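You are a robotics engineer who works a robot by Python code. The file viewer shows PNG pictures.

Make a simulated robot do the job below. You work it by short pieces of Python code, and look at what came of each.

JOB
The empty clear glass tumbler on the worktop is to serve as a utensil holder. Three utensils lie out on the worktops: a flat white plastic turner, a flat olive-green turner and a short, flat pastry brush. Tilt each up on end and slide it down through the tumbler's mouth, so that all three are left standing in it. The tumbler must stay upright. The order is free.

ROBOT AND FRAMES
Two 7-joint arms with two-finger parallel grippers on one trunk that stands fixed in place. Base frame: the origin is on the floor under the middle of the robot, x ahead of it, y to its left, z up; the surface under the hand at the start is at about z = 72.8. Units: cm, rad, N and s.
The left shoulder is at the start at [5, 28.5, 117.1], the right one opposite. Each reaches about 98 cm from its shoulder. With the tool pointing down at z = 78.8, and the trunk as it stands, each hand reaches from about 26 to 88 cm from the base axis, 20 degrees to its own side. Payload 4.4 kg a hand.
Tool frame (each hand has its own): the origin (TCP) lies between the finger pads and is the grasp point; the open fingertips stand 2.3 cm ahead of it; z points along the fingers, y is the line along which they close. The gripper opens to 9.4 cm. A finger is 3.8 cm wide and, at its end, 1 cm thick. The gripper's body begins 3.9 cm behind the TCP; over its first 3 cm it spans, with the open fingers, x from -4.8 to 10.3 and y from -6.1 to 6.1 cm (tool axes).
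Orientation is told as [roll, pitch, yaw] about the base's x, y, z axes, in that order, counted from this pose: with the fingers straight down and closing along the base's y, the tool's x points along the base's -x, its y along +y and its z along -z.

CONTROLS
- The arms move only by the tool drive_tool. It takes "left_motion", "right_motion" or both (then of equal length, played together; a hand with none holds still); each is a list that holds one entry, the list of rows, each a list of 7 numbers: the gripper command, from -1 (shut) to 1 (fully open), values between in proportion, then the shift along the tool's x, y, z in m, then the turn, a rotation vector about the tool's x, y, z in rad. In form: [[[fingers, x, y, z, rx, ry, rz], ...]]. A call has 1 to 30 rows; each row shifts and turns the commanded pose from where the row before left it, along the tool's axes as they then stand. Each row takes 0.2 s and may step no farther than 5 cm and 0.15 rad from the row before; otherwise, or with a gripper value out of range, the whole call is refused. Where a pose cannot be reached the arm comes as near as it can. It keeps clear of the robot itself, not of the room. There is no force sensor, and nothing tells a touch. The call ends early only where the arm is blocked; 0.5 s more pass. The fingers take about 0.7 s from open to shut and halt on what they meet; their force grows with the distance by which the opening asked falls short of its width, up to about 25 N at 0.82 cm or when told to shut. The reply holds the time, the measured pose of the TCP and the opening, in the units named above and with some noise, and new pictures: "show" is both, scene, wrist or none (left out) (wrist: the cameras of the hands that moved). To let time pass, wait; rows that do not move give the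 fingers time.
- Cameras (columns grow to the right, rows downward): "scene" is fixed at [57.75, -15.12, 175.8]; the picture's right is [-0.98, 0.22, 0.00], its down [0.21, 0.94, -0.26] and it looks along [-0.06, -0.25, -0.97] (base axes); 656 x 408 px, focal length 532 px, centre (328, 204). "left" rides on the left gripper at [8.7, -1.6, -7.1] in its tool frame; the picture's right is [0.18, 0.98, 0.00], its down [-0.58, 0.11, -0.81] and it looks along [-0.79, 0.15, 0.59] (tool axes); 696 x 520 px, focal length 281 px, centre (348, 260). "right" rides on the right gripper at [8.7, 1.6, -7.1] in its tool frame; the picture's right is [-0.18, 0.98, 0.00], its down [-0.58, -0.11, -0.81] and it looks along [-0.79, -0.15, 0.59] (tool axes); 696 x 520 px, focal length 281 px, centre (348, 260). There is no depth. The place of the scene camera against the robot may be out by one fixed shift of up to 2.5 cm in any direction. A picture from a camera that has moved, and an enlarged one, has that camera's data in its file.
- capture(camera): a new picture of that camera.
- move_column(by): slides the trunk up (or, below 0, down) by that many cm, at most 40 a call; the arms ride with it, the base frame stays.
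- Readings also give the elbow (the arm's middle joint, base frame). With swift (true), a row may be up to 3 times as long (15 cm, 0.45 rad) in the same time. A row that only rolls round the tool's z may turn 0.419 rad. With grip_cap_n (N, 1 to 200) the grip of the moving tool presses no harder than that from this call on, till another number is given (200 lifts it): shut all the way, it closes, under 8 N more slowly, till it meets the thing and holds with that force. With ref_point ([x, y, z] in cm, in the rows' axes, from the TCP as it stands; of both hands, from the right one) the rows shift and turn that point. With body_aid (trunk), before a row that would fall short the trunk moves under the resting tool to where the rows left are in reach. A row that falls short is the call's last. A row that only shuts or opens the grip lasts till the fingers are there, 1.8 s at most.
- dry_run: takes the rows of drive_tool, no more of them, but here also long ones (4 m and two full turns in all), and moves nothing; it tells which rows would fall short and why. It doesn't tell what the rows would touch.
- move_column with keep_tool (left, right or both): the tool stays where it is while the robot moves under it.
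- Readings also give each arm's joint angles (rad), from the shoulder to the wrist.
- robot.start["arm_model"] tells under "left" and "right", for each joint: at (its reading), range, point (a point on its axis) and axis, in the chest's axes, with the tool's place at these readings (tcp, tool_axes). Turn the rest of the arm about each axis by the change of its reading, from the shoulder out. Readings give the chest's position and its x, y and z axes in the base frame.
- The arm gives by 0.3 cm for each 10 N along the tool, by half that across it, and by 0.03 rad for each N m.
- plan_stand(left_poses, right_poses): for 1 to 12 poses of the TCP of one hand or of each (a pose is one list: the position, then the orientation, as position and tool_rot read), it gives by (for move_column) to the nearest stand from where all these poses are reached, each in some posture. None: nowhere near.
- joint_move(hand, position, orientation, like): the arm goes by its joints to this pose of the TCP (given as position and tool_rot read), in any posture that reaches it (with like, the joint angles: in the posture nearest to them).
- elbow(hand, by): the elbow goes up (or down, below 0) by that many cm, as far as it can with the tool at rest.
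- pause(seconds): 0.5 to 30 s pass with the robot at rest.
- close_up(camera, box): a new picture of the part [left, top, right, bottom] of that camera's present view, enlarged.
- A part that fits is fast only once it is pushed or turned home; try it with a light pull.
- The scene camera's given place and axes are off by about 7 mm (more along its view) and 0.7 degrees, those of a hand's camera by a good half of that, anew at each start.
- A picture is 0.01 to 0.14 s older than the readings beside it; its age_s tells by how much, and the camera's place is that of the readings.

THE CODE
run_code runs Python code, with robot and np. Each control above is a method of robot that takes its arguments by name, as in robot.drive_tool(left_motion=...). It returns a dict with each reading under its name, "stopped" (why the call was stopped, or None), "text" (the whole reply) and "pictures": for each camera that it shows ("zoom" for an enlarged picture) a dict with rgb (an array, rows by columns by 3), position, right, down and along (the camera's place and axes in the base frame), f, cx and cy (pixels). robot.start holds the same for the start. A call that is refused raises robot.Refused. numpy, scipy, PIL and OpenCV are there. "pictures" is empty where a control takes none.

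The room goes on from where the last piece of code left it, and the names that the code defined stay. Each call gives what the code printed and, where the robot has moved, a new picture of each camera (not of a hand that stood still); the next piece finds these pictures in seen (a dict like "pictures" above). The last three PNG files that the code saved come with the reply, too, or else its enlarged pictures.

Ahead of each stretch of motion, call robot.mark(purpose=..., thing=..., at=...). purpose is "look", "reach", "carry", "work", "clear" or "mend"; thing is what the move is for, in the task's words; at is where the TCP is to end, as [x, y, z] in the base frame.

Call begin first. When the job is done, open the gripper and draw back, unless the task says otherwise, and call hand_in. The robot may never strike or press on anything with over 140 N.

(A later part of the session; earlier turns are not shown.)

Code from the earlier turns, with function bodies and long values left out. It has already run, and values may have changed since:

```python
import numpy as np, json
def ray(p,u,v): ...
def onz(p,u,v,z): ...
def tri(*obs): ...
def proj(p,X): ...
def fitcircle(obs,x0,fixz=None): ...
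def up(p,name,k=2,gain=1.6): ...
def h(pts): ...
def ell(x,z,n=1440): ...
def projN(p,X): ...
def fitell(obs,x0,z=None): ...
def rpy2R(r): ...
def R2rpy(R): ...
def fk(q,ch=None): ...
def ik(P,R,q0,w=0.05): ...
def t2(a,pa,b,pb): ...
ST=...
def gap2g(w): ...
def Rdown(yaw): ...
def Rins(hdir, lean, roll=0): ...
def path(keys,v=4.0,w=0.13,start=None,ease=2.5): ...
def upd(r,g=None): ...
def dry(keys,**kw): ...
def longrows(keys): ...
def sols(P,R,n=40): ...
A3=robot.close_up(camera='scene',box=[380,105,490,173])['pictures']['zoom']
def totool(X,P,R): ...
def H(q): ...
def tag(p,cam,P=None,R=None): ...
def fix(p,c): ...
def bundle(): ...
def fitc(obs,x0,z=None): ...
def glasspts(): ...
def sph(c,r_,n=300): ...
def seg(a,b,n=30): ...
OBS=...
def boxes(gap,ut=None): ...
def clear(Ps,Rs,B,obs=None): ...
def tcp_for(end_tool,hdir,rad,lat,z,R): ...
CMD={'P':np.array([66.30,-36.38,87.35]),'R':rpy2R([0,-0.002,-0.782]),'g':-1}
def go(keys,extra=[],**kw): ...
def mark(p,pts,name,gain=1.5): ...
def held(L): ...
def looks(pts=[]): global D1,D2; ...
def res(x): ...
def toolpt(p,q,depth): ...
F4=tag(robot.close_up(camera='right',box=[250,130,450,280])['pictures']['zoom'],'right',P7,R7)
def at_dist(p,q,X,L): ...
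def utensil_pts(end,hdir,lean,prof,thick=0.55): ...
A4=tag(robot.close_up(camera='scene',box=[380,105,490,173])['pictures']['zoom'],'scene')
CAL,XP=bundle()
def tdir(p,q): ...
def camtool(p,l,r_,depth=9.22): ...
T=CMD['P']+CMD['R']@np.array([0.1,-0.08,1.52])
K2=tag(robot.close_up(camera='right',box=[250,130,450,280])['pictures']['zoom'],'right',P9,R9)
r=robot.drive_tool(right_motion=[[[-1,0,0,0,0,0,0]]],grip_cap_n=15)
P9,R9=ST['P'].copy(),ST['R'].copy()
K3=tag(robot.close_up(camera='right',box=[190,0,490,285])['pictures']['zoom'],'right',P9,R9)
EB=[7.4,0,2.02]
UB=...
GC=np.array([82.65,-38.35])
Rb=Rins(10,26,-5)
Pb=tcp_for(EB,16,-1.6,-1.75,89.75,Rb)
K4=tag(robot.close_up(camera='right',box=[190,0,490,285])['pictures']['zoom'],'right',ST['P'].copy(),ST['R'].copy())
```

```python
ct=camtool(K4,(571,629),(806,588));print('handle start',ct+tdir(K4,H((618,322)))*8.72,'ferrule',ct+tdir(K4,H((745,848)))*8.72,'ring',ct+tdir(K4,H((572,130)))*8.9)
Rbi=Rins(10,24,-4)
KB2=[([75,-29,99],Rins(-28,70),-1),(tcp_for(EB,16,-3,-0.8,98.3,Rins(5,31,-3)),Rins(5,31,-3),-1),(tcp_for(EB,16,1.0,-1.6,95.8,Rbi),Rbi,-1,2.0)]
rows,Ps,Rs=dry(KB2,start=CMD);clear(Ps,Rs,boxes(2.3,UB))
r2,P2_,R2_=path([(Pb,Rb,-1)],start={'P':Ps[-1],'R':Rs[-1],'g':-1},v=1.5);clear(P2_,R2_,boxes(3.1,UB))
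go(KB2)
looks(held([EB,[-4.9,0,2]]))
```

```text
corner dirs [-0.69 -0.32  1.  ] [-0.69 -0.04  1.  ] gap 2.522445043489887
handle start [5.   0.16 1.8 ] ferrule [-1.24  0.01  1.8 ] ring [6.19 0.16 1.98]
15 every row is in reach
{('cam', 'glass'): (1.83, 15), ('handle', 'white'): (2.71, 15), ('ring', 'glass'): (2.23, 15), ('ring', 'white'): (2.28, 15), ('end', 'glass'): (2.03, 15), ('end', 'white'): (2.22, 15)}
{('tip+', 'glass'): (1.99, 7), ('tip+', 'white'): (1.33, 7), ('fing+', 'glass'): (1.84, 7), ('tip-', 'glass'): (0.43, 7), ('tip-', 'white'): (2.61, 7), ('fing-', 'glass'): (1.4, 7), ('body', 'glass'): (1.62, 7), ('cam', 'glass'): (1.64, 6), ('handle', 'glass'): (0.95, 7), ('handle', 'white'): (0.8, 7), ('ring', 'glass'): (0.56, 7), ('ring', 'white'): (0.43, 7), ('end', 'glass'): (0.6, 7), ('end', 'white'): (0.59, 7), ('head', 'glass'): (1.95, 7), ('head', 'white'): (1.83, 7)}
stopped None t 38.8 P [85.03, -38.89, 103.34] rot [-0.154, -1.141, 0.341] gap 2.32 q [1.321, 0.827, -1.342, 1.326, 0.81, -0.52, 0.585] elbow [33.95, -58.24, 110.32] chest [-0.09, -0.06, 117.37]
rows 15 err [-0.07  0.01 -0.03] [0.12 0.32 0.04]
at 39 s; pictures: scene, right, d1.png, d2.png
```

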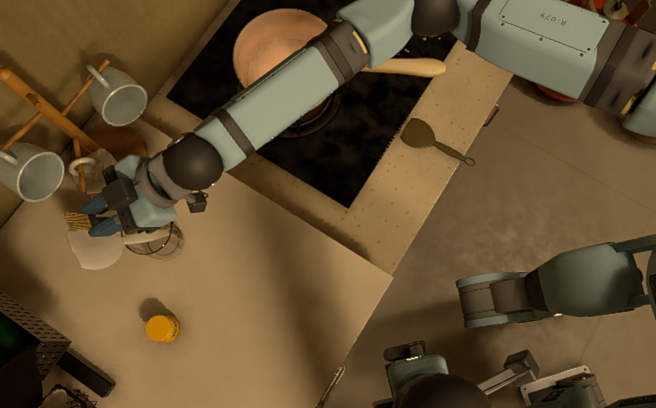

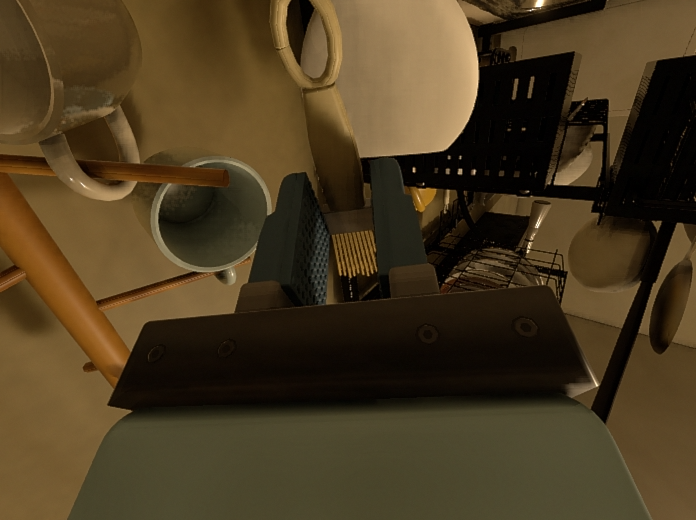

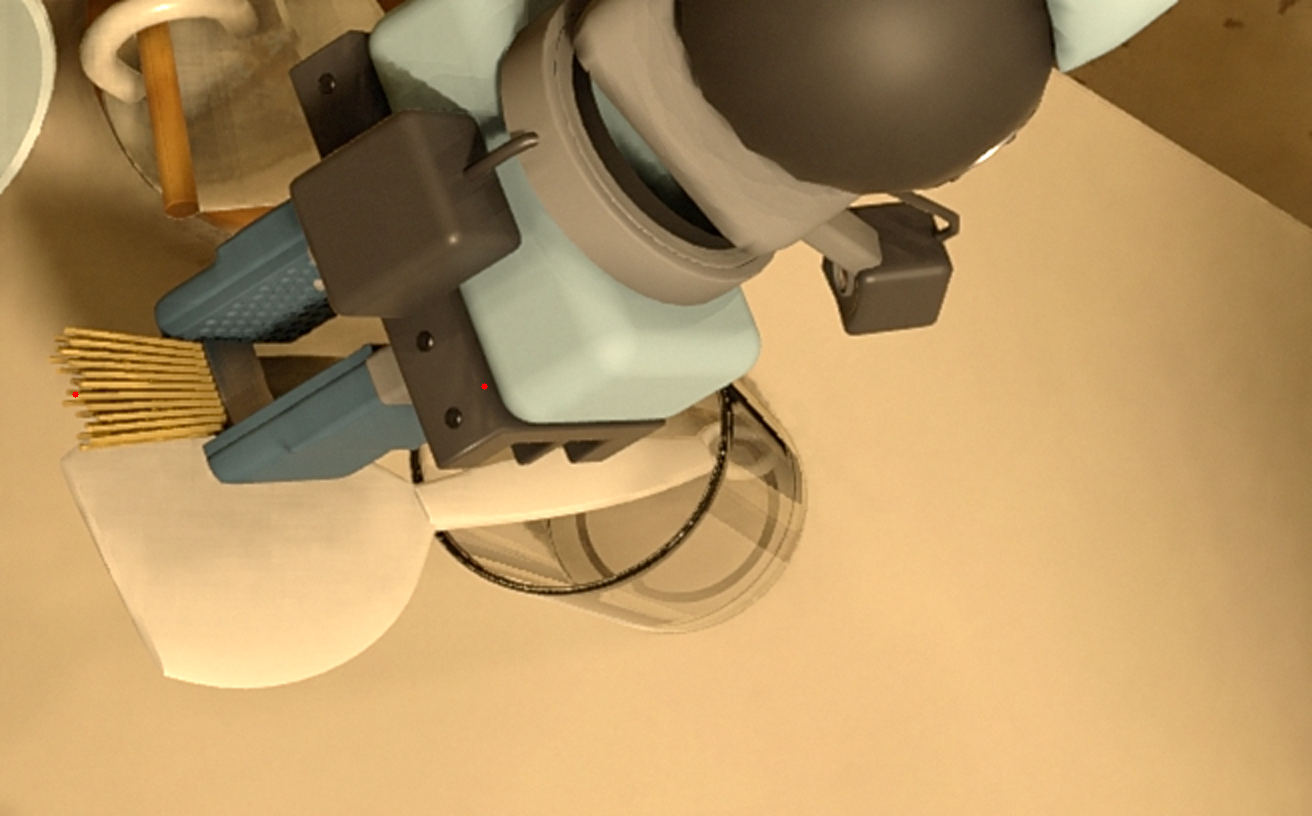

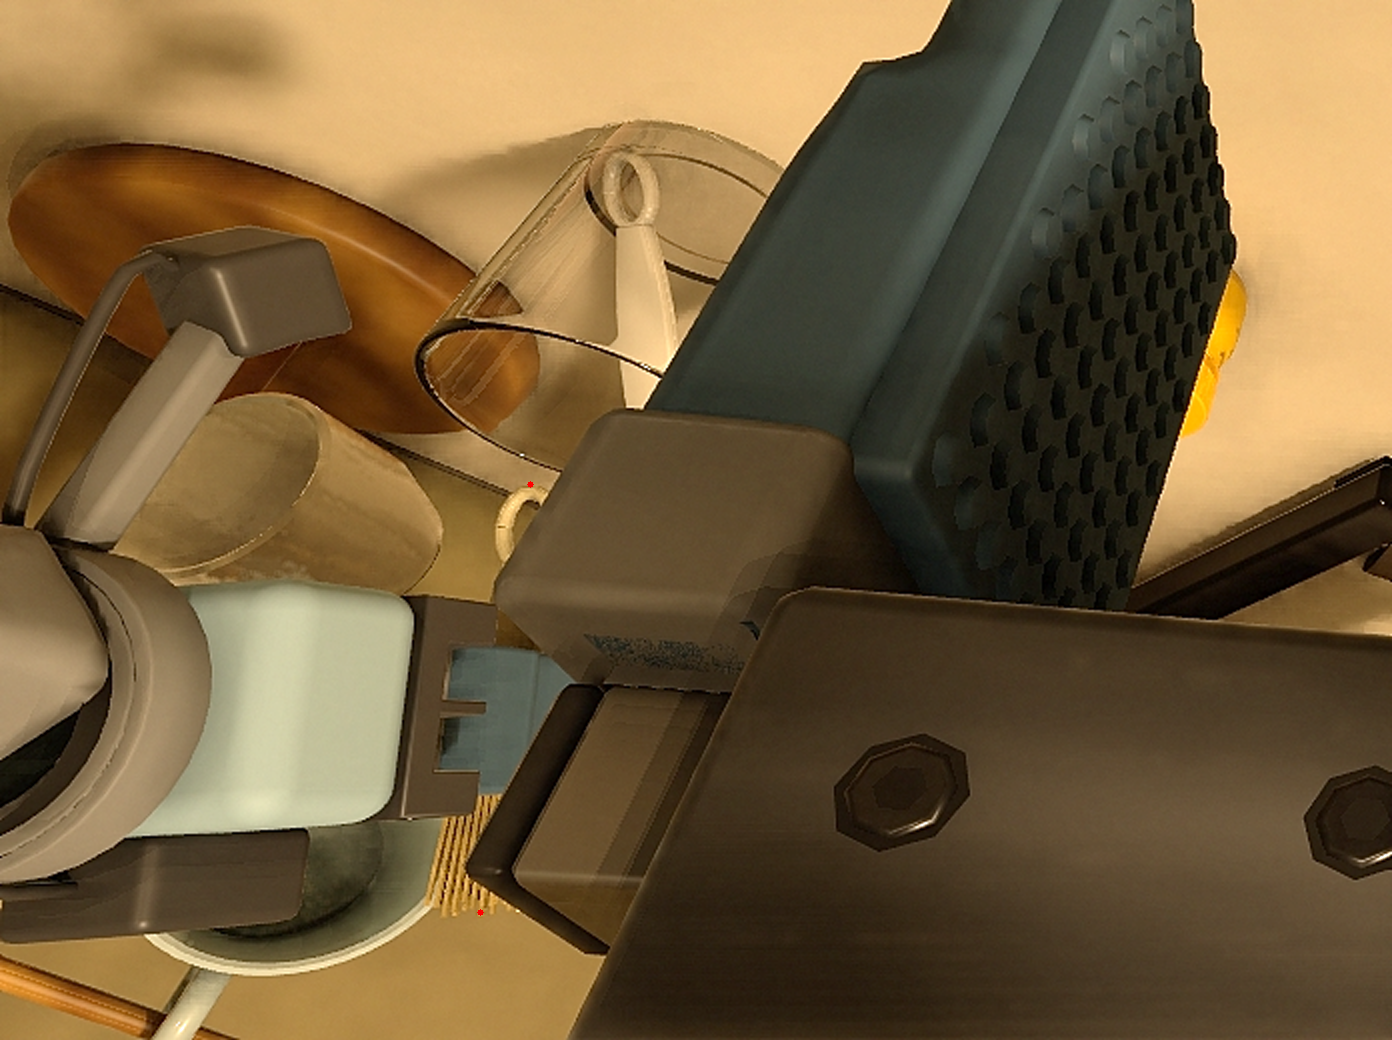

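```python
EB=[7.35,0.15,2.02];Pb=tcp_for(EB,16,-1.6,-1.75,89.75,Rb)
go([(Pb,Rb,-1)],v=1.5)
E2=tag(robot.close_up(camera='right',box=[150,0,530,285])['pictures']['zoom'],'right',ST['P'].copy(),ST['R'].copy());up(E2,'e2.png',gain=2.0)
looks(held([EB]))
```

```text
stopped None t 40.6 P [82.68, -39.82, 97.06] rot [-0.174, -1.114, 0.365] gap 2.32 q [1.23, 0.864, -1.351, 1.363, 0.71, -0.469, 0.653] elbow [32.11, -59.12, 107.98] chest [-0.09, -0.07, 117.37]
rows 7 err [-0.21 -0.07 -0.17] [ 0.17 -0.24  0.21]
at 41 s; pictures: scene, right, e2.png, d1.png, d2.png
```

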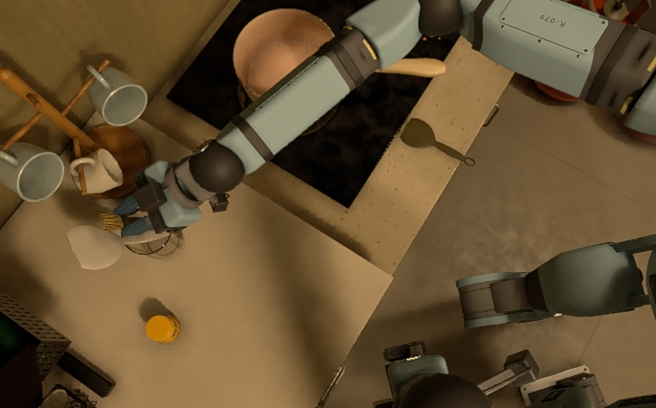

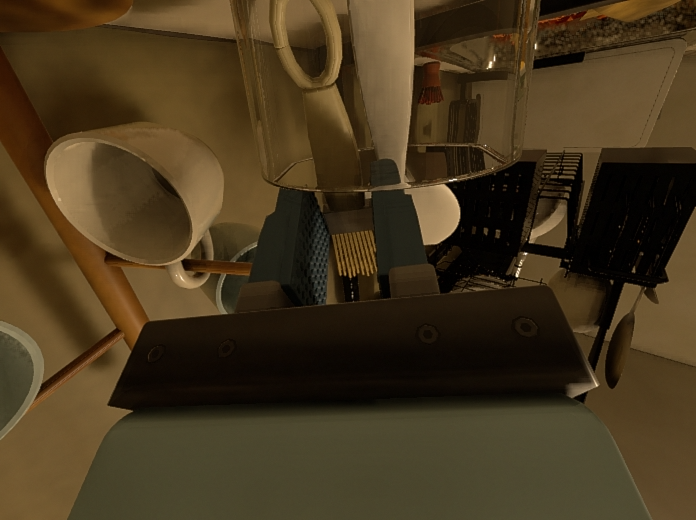

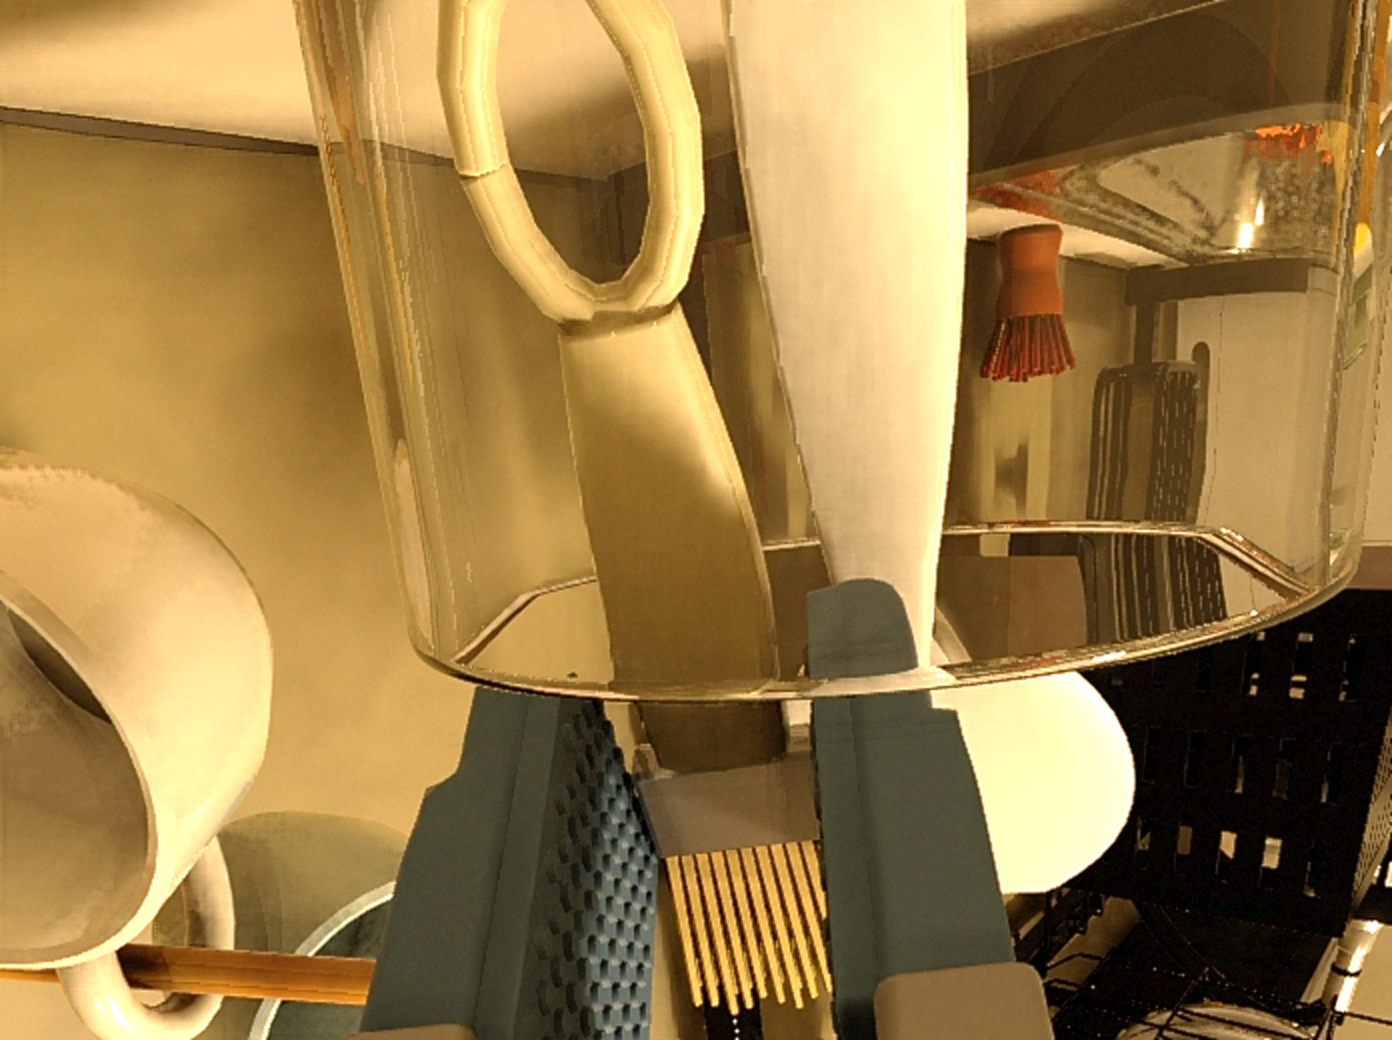

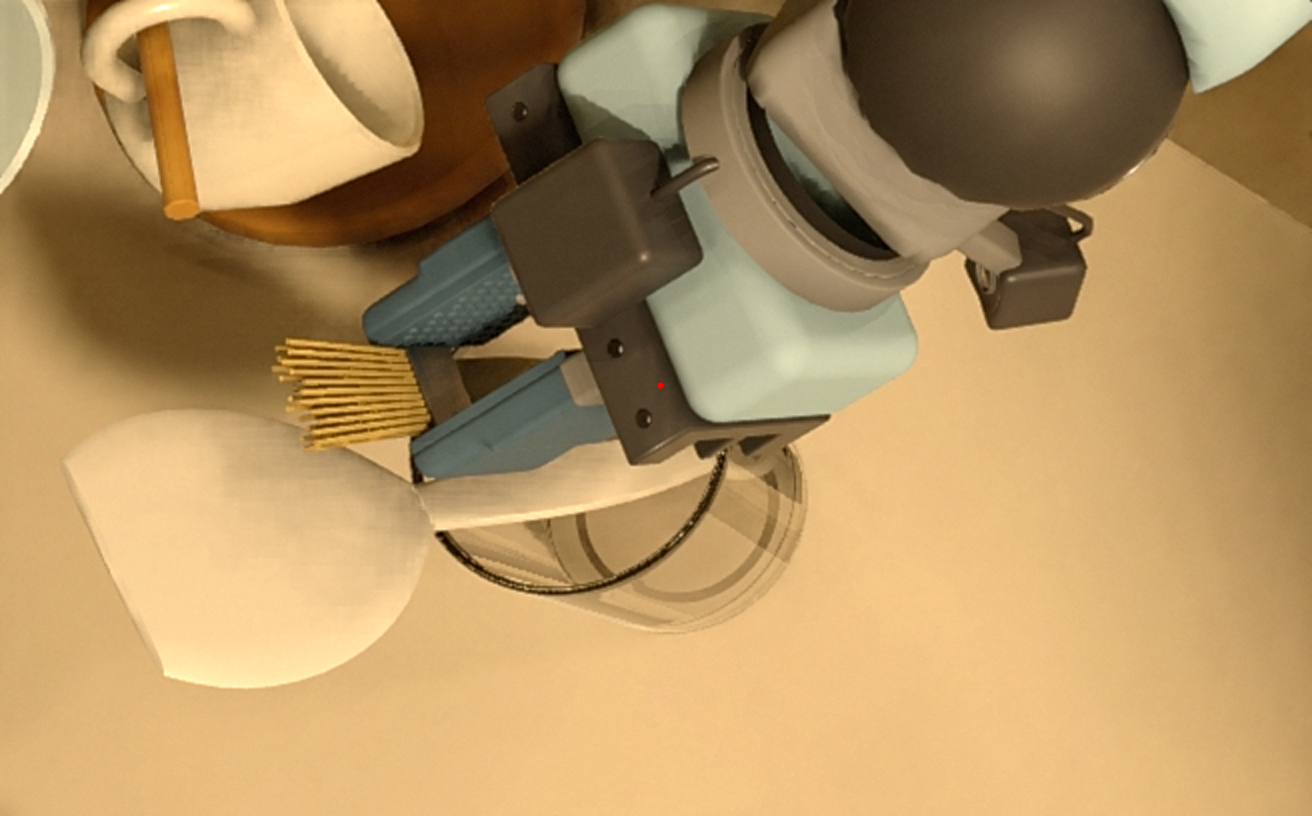

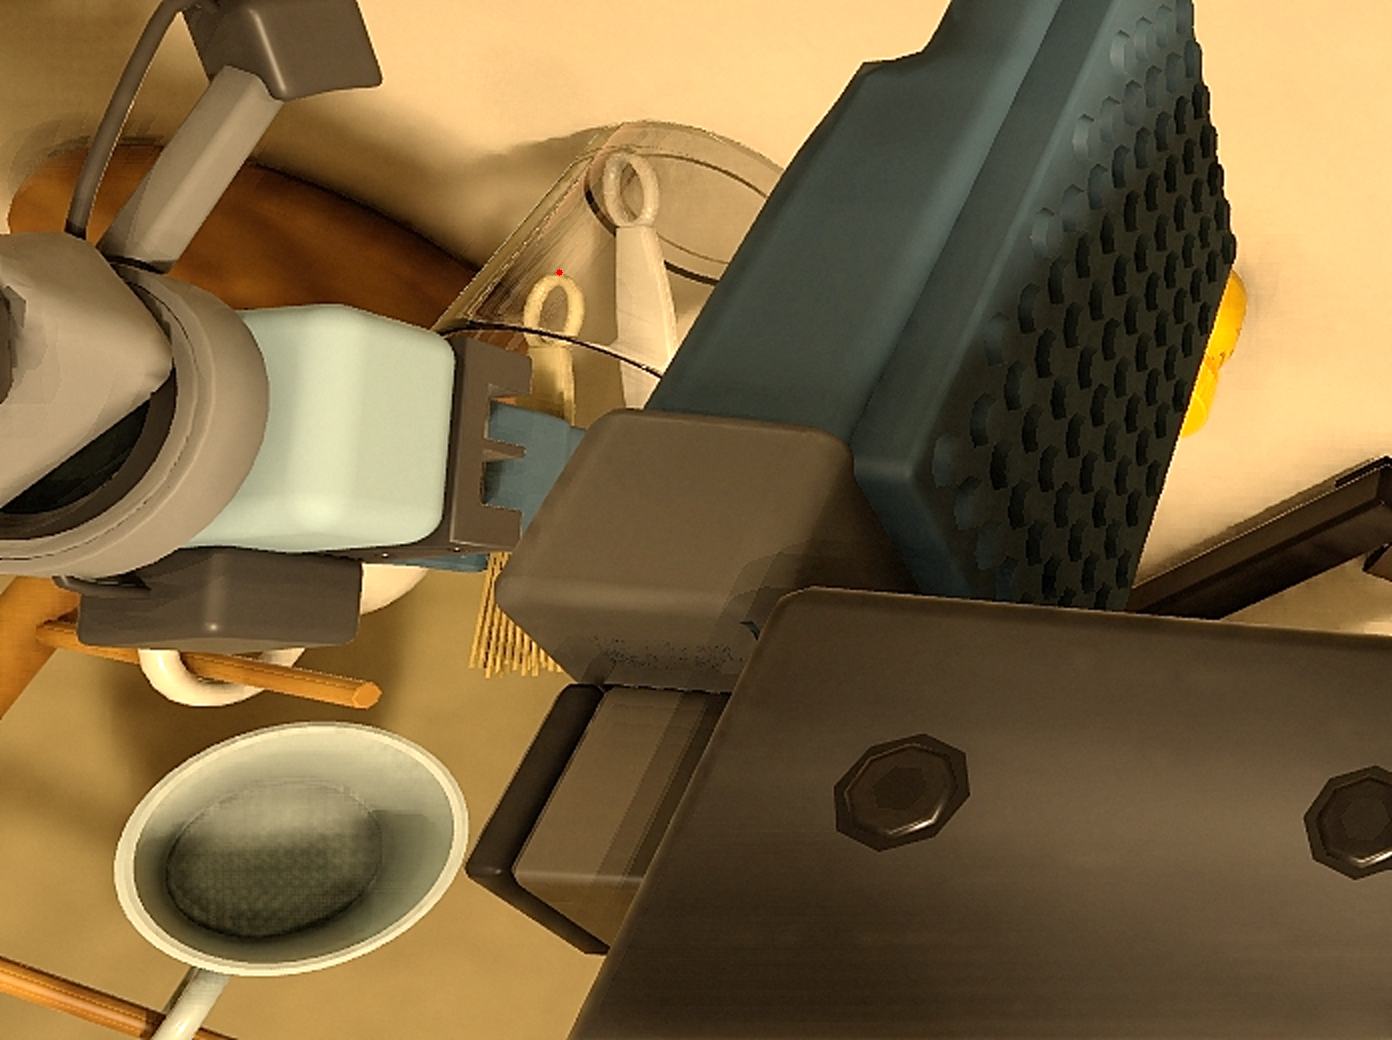

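```python
robot.mark(purpose='clear',thing='pastry brush',at=[float(x) for x in CMD['P']-5*Rb[:,2]+[0,0,1.5]])
g=gap2g(3.4)
r=robot.drive_tool(right_motion=[[[g,0,0,0,0,0,0],[g,0,0,0,0,0,0]]]);upd(r,g);CMD['g']=g
looks()
A4f=fix(A4,CAL)
O={n:onz(A4f,*H(q),72.45) for n,q in dict(nA=(663,426),nB=(635,474),hA=(1024,626),hB=(1000,665),end=(1136,708),c1=(370,158),c2=(234,383)).items()}
for n,v in O.items(): print(n,v)
on=(O['nA']+O['nB'])/2;oa=on-(O['hA']+O['hB'])/2;oa/=np.linalg.norm(oa);yo=np.degrees(np.arctan2(oa[1],oa[0]));print('yaw',yo,'neck s',np.linalg.norm(on-O['end']))
# width profile of the olive handle from the earlier close view
ct4=camtool(F4,(349,297),(884,205))
for l,rr in [((421,3),(720,3)),((440,120),(765,120)),((466,230),(797,230)),((497,360),(818,360)),((540,475),(833,475)),((590,600),(842,600)),((640,700),(846,700))]:
    a=ct4+tdir(F4,H(l))*8.8;b=ct4+tdir(F4,H(rr))*8.8;print(a[:2],b[:2])
print('neck',ct4+tdir(F4,H((768,812)))*8.7)
```

```text
stopped None t 41.3 P [82.69, -39.82, 97.07] rot [-0.175, -1.112, 0.369] gap 3.42 q [1.23, 0.864, -1.353, 1.363, 0.712, -0.469, 0.653] elbow [32.39, -59.04, 108.53] chest [-0.09, -0.06, 117.37]
nA [ 28.15 -49.99  72.45]
nB [ 28.86 -49.25  72.45]
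hA [ 23.11 -45.08  72.45]
hB [ 23.71 -44.49  72.45]
end [ 21.67 -43.23  72.45]
c1 [ 31.79 -55.98  72.45]
c2 [ 35.18 -52.43  72.45]
yaw -43.54292978856769 neck s 9.35709027004278
corner dirs [-0.68 -0.34  1.  ] [-0.68 -0.02  1.  ] gap 3.0105207631355007
[ 3.78 -0.49] [3.5  0.88]
[ 3.19 -0.58] [2.87 0.99]
[ 2.56 -0.63] [2.22 1.05]
[ 1.74 -0.7 ] [1.38 1.04]
[ 0.89 -0.67] [0.55 1.01]
[-0.16 -0.63] [-0.48  0.93]
[-1.13 -0.52] [-1.4   0.83]
neck [-2.35  0.14  1.78]
at 41 s; pictures: scene, right, d1.png, d2.png
```

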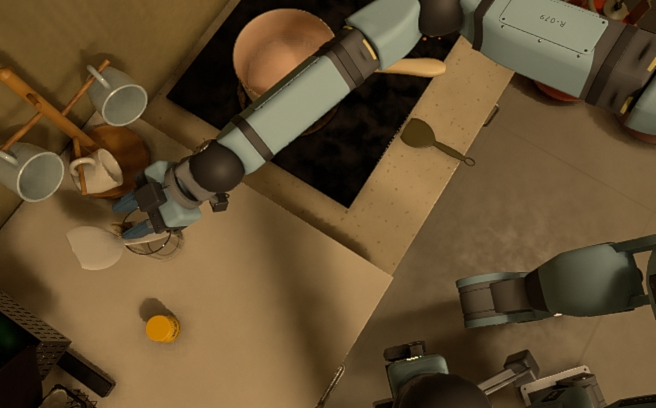

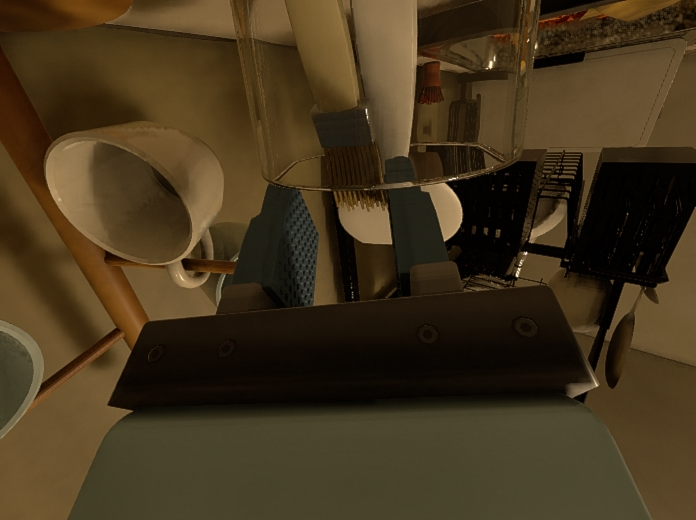

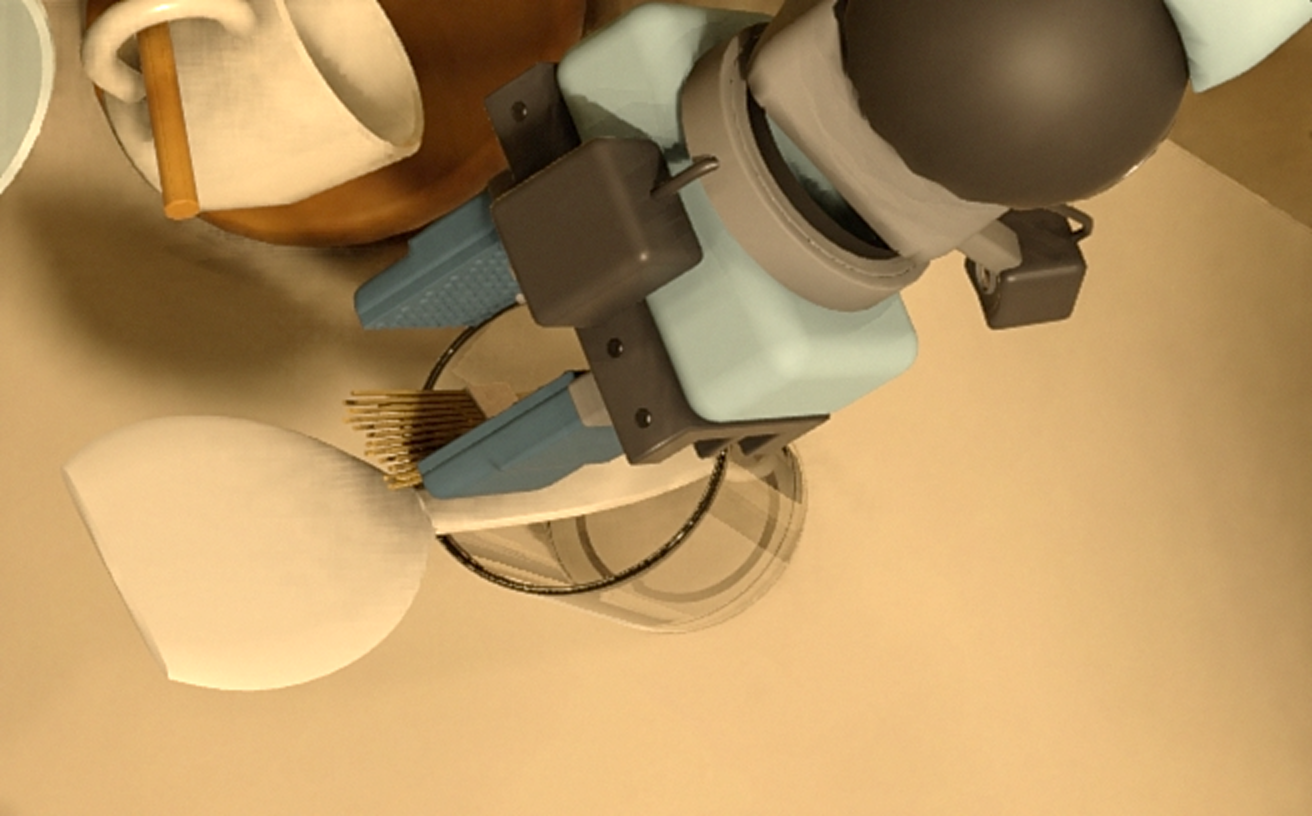

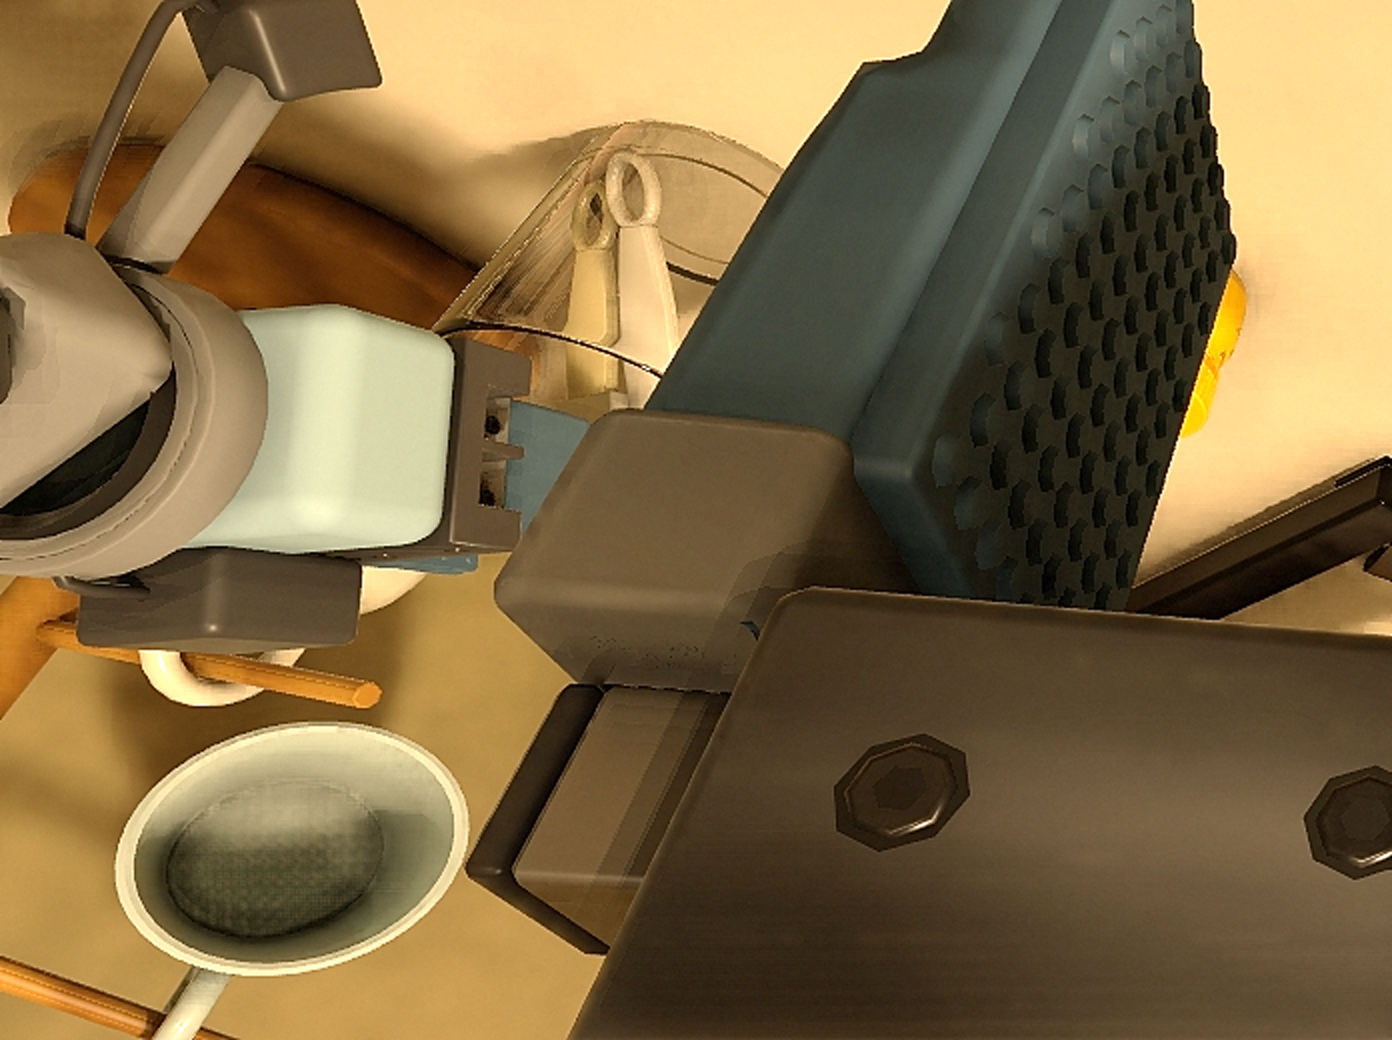

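```python
A3f=fix(A3,CAL);n_old=(onz(A3f,*H((633,411)),72.45)+onz(A3f,*H((605,459)),72.45))/2
n_true=F4['tP']+F4['tR']@np.array([-2.35,0.14,1.78]);off=n_true-n_old;off[2]=0;print('offset',off)
Go=on+off-2.95*oa;print(Go)
KO=[(CMD['P']-4.5*Rb[:,2]+[0,0,1.5],Rb,gap2g(3.4),2.5),([55,-42,102],Rins(-12,62),gap2g(3.8)),([31.5,-47.3,89],Rins(-41,88),gap2g(3.8)),([Go[0],Go[1],75.9],Rdown(yo),gap2g(3.8),3.0)]
rows,Ps,Rs=dry(KO,start=CMD,v=4.6);clear(Ps[:6],Rs[:6],boxes(3.4))
robot.mark(purpose='mend',thing='olive-green turner',at=[float(Go[0]),float(Go[1]),74.2])
go(KO,v=4.6)
N1=tag(robot.close_up(camera='right',box=[190,20,490,275])['pictures']['zoom'],'right',ST['P'].copy(),ST['R'].copy());up(N1,'n1.png',gain=1.8)
looks()
```

```text
offset [ 0.02 -0.03  0.  ]
[ 26.38 -47.62  72.45]
24 every row is in reach
{('tip+', 'glass'): (1.99, 0), ('tip+', 'white'): (1.32, 0), ('fing+', 'glass'): (1.8, 0), ('tip-', 'glass'): (0.38, 0), ('tip-', 'mugs'): (2.83, 0), ('tip-', 'white'): (2.73, 0), ('fing-', 'glass'): (1.35, 0), ('body', 'glass'): (1.62, 0), ('cam', 'glass'): (1.68, 0)}
stopped None t 46.5 P [26.28, -47.63, 75.96] rot [-0.002, 0.004, -0.76] gap 3.73 q [0.892, 1.618, -1.751, 2.276, 0.953, -0.935, 1.623] elbow [4.65, -70.67, 117.16] chest [0.13, 0.03, 117.06]
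rows 24 err [-0.1  -0.01  0.06] [0.11 0.23 0.  ]
at 47 s; pictures: scene, right, n1.png, d1.png, d2.png
```

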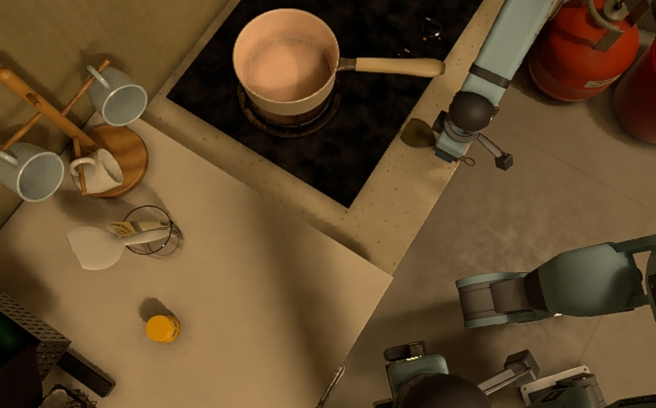

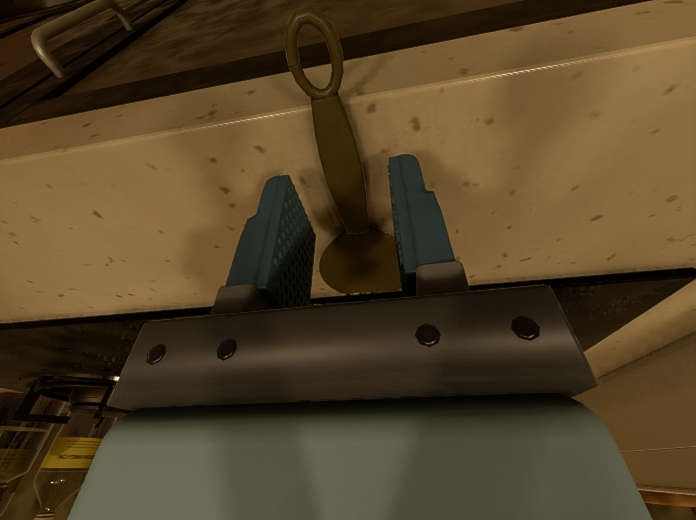

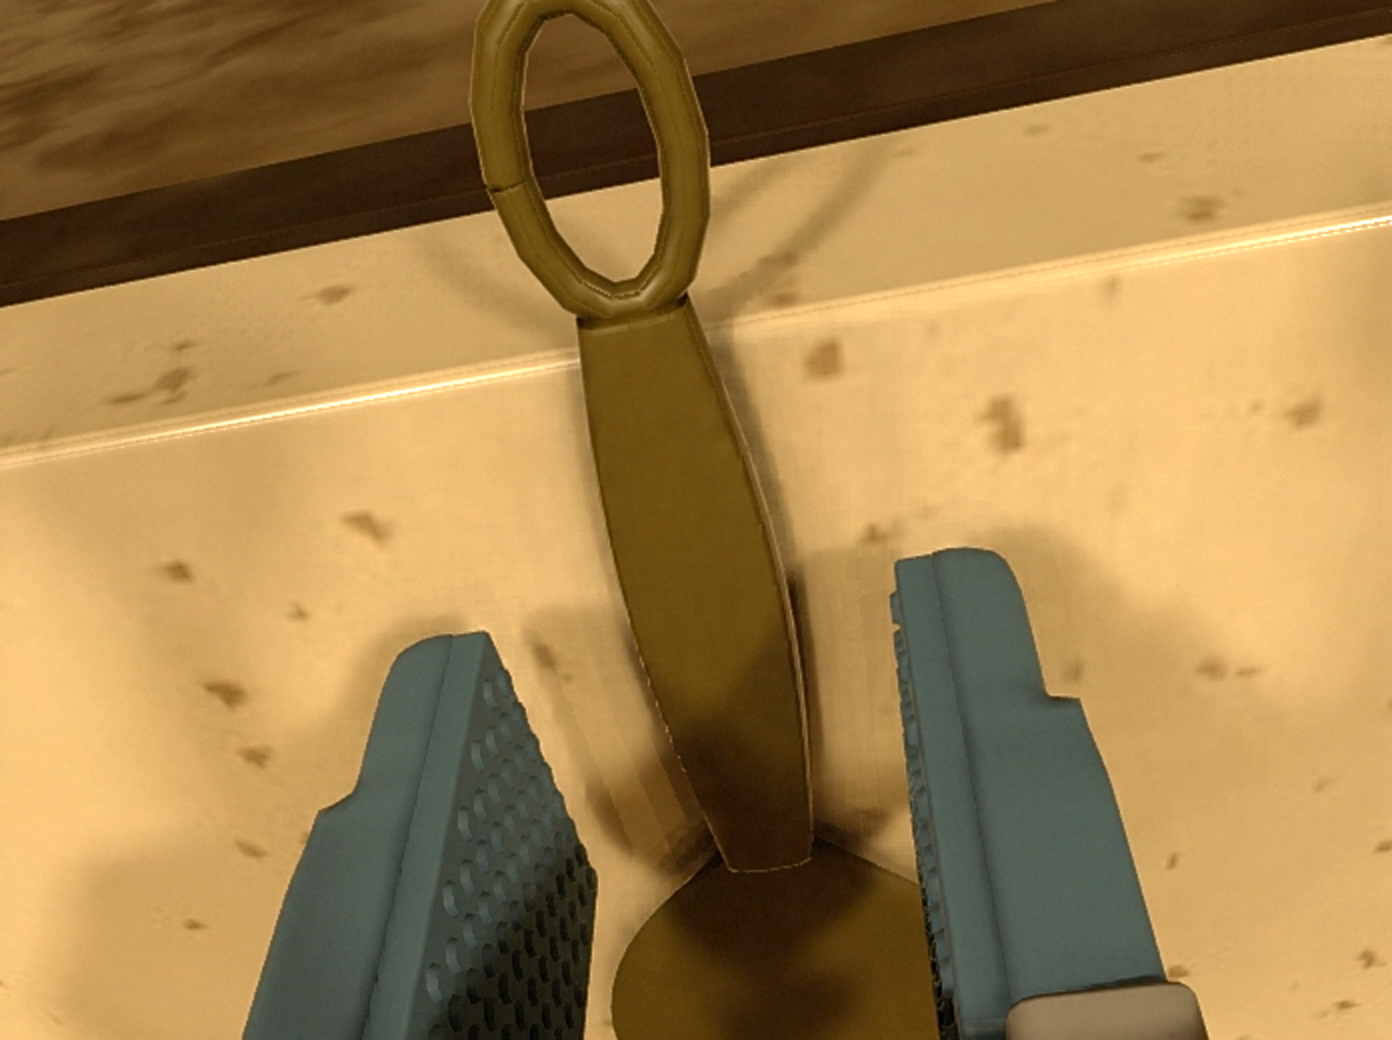

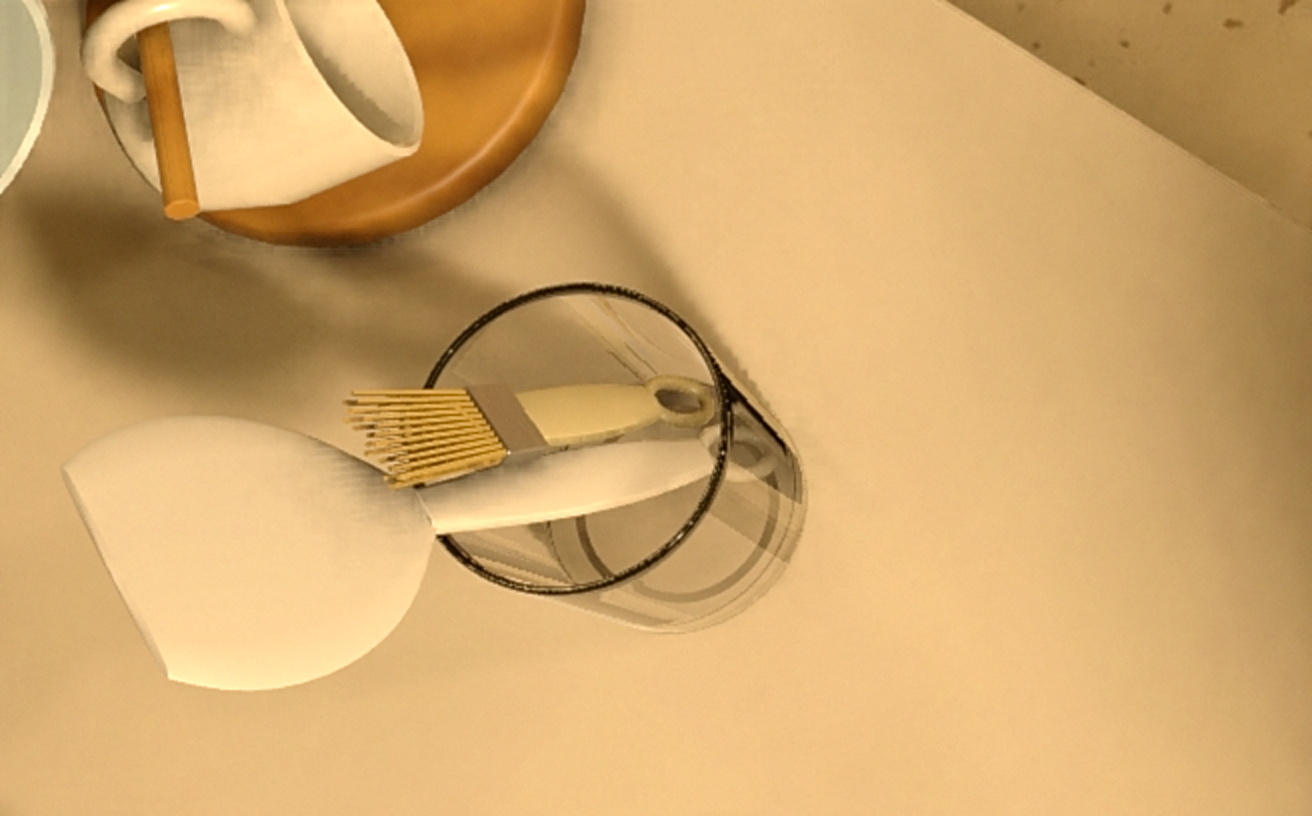

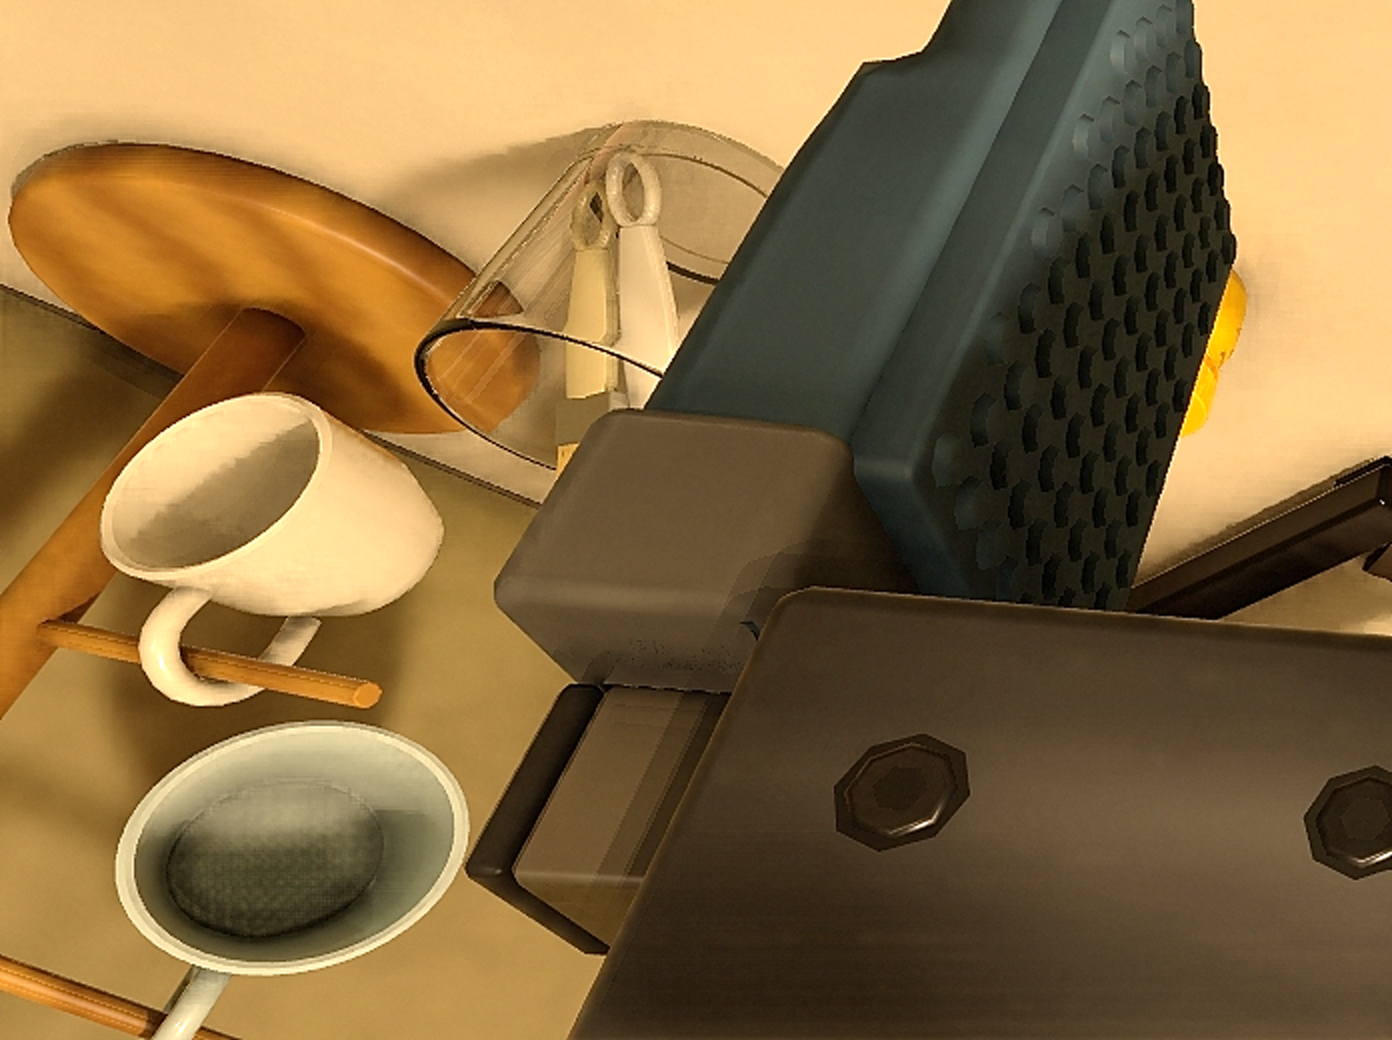

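```python
ct=camtool(N1,(486,632),(895,563))
dh=tdir(N1,H((633,319)));dn=tdir(N1,H((770,868)));dep=7.04/np.linalg.norm(dh-dn);print('depth',dep)
hs_,nk_=ct+dh*dep,ct+dn*dep;print(hs_,nk_)
T=CMD['P']+CMD['R']@np.array([nk_[0]+2.95,(hs_[1]+nk_[1])/2,0]);T[2]=74.1;print(T)
go([(T,Rdown(yo),gap2g(2.8))],v=0.9)
N2=tag(robot.close_up(camera='right',box=[250,130,450,280])['pictures']['zoom'],'right',ST['P'].copy(),ST['R'].copy());up(N2,'n2.png',gain=2.0)
```

```text
corner dirs [-0.69 -0.39  1.  ] [-0.69  0.03  1.  ] gap 3.9266827891643414
depth 10.18128381819298
[4.09 0.01 3.26] [-2.95 -0.    3.26]
[ 26.38 -47.61  74.1 ]
stopped None t 48.2 P [26.21, -47.42, 74.28] rot [0.001, 0.002, -0.758] gap 2.79 q [0.869, 1.59, -1.765, 2.25, 0.916, -0.909, 1.649] elbow [5.39, -70.44, 116.03] chest [0.12, 0.07, 117.06]
rows 5 err [-0.17  0.19  0.18] [-0.06  0.11 -0.11]
at 48 s; pictures: scene, right, n2.png
```

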